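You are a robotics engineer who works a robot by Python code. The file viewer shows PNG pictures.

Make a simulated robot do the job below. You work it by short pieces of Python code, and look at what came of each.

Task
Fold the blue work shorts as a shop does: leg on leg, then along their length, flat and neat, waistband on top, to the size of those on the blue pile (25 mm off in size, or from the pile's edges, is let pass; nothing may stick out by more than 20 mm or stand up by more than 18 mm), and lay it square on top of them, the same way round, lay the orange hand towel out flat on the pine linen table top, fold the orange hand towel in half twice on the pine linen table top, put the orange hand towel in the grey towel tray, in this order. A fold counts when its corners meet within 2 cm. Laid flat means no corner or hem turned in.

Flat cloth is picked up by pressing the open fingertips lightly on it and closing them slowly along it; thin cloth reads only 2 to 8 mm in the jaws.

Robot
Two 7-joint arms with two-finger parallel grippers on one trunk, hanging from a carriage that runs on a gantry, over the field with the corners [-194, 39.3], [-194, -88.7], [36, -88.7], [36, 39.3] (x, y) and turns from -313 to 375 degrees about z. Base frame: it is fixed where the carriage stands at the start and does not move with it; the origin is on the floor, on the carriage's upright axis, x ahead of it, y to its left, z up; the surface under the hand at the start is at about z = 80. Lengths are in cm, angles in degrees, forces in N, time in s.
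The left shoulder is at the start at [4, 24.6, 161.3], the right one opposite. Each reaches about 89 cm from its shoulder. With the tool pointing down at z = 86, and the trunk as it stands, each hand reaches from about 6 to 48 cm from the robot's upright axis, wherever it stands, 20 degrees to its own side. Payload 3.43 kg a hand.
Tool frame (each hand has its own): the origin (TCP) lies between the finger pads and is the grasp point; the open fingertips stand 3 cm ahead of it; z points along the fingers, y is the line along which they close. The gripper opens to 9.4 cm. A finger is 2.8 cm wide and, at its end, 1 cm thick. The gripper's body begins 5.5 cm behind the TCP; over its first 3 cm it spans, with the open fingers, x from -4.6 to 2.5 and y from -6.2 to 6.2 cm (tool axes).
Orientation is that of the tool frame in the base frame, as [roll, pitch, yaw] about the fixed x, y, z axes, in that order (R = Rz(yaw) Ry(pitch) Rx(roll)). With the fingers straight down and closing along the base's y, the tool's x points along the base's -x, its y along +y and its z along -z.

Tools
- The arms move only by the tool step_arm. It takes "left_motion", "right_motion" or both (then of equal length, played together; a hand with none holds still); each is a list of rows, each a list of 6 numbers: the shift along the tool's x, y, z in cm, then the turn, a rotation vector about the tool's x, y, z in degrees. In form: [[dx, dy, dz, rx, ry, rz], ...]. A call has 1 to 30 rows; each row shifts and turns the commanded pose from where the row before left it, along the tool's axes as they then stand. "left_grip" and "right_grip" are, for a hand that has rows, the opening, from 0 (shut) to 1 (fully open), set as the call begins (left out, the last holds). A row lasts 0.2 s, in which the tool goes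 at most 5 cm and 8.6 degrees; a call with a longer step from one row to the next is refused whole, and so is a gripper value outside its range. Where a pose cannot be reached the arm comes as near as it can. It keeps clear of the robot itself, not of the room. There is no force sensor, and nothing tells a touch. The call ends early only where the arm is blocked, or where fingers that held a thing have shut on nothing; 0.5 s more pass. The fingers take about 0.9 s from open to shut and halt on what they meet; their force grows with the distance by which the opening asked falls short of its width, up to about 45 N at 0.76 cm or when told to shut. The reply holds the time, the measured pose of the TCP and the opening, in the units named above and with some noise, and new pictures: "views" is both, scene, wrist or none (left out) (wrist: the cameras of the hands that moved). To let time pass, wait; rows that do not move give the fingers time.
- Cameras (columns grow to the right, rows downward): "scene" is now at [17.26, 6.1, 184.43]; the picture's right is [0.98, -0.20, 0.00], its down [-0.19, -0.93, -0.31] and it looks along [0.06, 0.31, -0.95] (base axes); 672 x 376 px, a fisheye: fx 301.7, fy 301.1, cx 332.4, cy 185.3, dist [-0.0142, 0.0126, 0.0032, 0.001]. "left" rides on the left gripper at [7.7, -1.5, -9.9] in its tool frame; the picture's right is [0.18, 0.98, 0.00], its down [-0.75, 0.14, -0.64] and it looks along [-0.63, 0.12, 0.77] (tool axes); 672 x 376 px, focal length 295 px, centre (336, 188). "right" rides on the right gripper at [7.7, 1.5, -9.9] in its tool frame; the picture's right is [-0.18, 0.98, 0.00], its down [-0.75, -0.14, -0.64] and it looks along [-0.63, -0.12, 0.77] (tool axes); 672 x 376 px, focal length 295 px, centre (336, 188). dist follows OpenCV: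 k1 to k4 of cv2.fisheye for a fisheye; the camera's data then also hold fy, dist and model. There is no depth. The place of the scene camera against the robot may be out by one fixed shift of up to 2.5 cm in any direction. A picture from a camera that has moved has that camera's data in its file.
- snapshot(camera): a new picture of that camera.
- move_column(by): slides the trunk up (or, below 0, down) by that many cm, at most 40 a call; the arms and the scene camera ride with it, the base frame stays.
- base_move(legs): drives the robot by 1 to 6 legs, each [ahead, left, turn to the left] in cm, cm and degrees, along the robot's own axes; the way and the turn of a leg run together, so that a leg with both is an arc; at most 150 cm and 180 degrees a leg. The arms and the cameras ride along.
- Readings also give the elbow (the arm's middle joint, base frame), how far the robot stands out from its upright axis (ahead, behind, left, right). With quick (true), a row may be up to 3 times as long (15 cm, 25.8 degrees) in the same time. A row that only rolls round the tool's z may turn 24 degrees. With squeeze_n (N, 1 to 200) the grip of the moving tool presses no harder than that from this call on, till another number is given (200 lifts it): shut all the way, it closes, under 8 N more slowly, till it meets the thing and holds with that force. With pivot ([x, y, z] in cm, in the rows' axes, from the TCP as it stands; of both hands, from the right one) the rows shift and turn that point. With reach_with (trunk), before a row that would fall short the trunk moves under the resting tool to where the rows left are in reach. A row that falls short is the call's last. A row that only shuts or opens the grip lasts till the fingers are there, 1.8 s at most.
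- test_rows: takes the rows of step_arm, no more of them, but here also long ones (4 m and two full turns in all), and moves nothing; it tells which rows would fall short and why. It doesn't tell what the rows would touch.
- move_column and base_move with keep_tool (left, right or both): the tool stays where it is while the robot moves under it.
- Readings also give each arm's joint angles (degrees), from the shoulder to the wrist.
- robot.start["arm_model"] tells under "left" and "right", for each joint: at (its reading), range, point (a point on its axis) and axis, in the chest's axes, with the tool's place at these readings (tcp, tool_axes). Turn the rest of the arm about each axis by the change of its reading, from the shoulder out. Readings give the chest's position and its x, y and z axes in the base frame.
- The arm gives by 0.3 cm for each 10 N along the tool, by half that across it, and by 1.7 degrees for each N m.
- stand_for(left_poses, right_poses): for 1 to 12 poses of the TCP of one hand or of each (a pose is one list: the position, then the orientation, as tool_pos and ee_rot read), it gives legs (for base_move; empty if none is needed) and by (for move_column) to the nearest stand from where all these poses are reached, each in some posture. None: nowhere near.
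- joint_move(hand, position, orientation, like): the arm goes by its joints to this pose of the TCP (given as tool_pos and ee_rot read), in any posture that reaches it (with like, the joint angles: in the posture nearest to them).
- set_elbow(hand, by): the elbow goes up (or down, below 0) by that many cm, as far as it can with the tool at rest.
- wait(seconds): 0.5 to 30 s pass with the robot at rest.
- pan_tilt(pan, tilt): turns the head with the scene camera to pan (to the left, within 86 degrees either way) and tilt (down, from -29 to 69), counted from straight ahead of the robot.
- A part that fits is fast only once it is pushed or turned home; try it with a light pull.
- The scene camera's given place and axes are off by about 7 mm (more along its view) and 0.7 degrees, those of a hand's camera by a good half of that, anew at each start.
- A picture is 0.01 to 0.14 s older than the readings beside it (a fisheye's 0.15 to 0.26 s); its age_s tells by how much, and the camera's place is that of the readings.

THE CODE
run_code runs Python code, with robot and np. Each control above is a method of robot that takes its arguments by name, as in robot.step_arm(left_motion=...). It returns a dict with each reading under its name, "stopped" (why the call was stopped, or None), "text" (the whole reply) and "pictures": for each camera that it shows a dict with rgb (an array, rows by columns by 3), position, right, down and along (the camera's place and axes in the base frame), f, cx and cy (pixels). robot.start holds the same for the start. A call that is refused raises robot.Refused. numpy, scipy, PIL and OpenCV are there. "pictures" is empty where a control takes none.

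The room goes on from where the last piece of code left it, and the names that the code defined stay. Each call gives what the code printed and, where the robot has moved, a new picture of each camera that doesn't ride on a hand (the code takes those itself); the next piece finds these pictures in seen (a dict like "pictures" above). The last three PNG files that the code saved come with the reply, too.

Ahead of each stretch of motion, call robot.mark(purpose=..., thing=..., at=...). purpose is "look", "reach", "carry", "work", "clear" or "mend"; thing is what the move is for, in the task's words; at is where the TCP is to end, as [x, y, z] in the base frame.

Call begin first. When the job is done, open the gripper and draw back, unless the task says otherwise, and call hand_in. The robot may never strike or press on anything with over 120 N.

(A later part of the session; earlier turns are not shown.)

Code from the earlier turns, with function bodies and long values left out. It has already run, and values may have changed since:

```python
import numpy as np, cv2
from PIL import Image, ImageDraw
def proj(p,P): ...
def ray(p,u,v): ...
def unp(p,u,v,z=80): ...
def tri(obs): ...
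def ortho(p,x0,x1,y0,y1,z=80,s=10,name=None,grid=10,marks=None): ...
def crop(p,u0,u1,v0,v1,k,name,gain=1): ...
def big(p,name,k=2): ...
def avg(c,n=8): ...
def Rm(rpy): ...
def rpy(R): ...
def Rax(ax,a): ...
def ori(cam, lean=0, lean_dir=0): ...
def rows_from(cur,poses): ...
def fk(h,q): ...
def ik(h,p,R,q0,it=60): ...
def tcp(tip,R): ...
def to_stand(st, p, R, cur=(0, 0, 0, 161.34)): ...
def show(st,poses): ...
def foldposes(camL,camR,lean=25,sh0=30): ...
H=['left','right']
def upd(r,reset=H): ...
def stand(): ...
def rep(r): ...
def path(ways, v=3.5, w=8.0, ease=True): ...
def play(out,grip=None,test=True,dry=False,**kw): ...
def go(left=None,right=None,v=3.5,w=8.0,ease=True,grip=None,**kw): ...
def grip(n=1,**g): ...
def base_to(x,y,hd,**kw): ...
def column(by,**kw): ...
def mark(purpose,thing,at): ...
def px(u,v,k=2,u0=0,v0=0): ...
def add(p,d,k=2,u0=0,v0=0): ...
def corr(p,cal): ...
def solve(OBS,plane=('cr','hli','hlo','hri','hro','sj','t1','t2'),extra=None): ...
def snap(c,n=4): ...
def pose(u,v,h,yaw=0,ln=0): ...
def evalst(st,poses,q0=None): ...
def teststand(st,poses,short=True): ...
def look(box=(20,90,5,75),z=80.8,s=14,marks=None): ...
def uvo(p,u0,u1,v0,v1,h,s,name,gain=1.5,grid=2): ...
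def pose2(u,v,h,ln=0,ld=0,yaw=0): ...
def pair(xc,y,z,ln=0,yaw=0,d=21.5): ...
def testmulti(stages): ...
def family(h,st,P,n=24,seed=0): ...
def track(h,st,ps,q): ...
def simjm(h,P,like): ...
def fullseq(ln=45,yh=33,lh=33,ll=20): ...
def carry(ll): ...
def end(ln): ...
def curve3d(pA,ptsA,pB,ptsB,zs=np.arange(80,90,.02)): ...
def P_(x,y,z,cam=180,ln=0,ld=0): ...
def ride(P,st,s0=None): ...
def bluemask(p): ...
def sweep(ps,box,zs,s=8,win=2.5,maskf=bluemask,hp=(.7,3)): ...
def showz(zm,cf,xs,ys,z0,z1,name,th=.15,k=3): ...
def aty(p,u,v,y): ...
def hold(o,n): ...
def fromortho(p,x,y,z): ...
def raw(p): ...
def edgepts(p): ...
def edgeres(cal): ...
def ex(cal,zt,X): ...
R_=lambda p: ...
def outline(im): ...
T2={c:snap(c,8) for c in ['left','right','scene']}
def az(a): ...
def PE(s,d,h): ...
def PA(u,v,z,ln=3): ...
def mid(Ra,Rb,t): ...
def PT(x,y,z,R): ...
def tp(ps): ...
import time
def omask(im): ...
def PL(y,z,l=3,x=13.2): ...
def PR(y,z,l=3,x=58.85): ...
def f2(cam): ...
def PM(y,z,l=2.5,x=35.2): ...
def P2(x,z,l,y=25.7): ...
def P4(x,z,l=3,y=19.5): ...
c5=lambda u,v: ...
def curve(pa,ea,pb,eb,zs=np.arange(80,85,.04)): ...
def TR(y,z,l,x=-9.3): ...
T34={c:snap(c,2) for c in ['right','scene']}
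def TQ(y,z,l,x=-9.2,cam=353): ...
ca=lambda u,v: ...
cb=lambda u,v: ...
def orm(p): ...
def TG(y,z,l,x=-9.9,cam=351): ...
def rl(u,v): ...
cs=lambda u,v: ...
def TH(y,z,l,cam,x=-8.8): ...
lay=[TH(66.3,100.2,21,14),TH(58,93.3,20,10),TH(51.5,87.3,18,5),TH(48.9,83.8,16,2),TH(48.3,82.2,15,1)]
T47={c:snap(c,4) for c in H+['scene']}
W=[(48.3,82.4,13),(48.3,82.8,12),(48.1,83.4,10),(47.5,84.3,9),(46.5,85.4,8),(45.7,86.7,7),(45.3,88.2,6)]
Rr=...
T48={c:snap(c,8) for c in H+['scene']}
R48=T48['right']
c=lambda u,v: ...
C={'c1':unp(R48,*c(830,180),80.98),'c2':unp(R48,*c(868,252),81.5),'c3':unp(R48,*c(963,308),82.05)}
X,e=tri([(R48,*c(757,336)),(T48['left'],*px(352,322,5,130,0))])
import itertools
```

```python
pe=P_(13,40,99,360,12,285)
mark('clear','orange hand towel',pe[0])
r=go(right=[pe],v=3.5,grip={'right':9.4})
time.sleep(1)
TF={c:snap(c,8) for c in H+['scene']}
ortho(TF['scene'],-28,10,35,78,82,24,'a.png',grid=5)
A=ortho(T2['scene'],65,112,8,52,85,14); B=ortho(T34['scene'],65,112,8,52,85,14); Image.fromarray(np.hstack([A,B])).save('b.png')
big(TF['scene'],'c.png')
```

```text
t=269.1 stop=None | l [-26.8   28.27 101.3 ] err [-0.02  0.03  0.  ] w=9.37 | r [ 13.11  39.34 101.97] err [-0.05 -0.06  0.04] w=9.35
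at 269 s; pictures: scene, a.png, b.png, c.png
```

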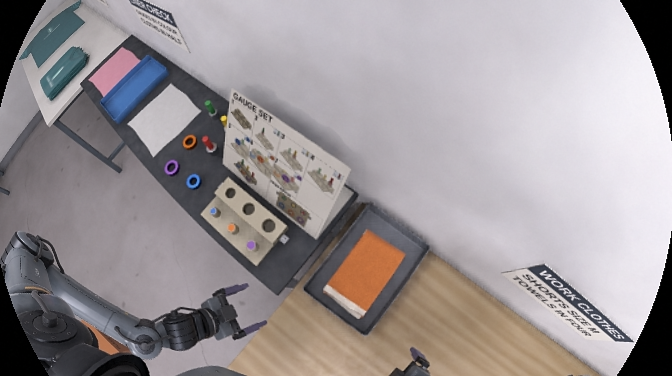

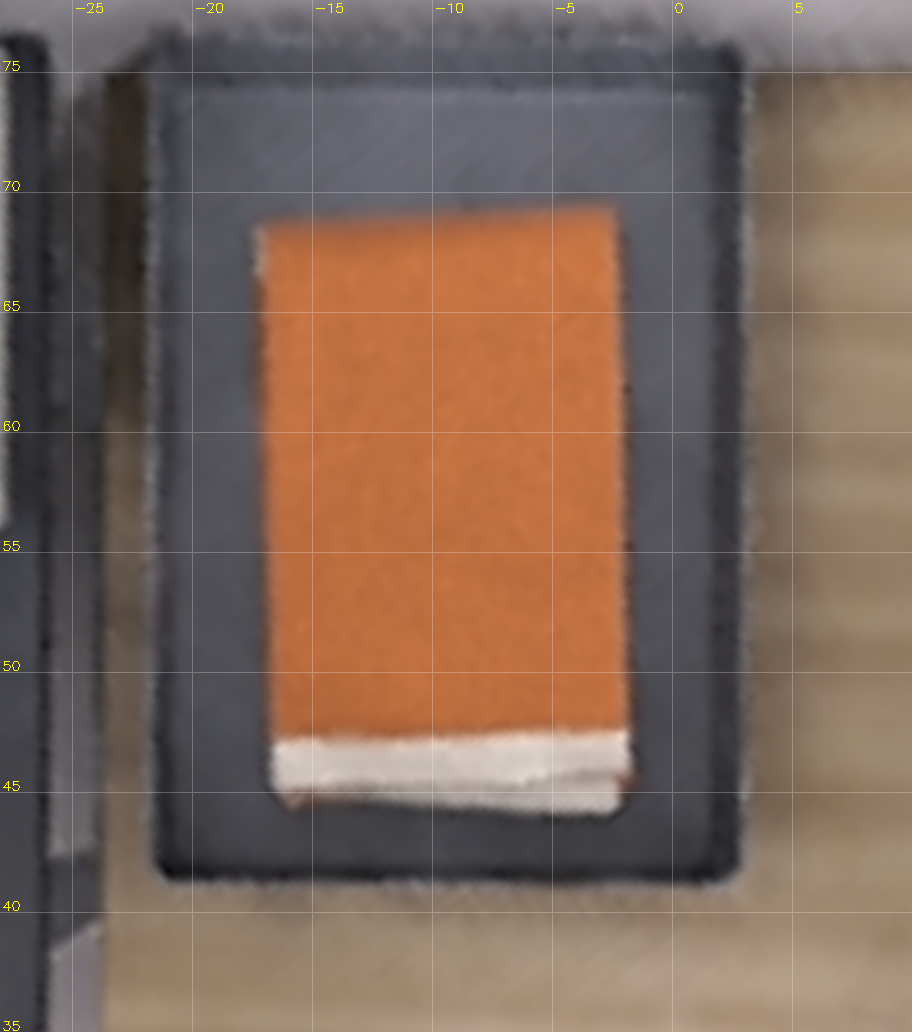

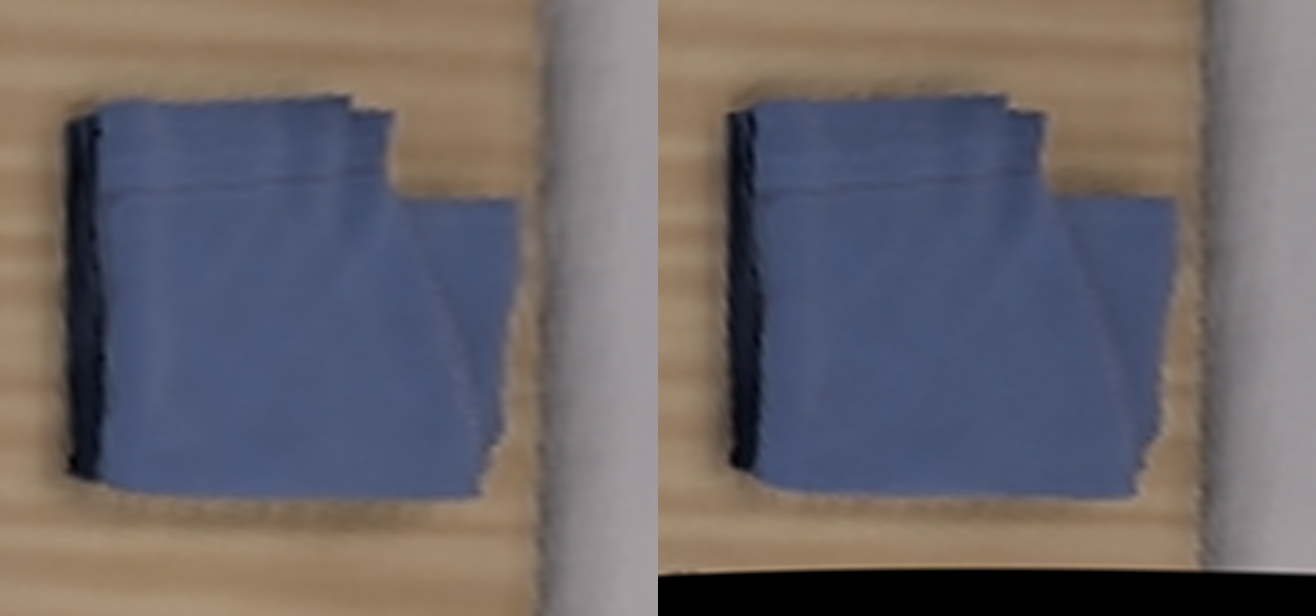

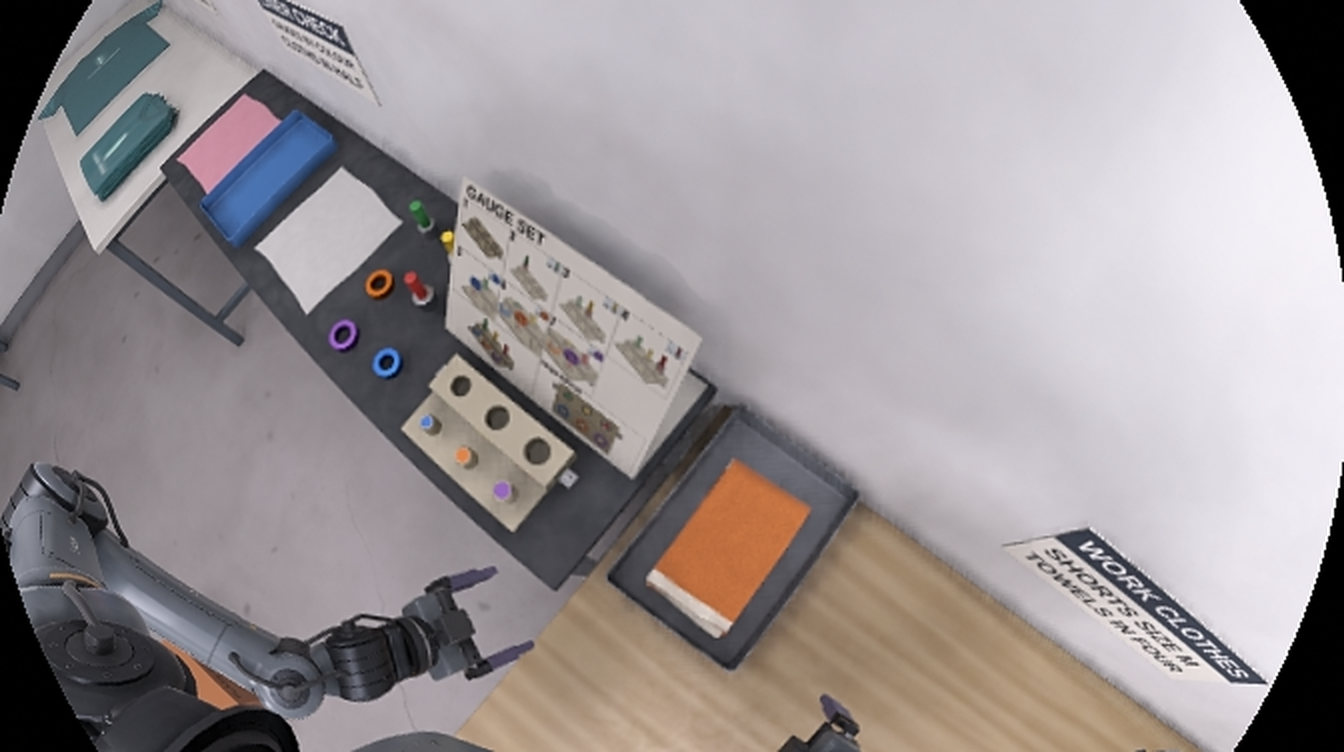

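Request:
hand_in()

```text
Handed in.
```

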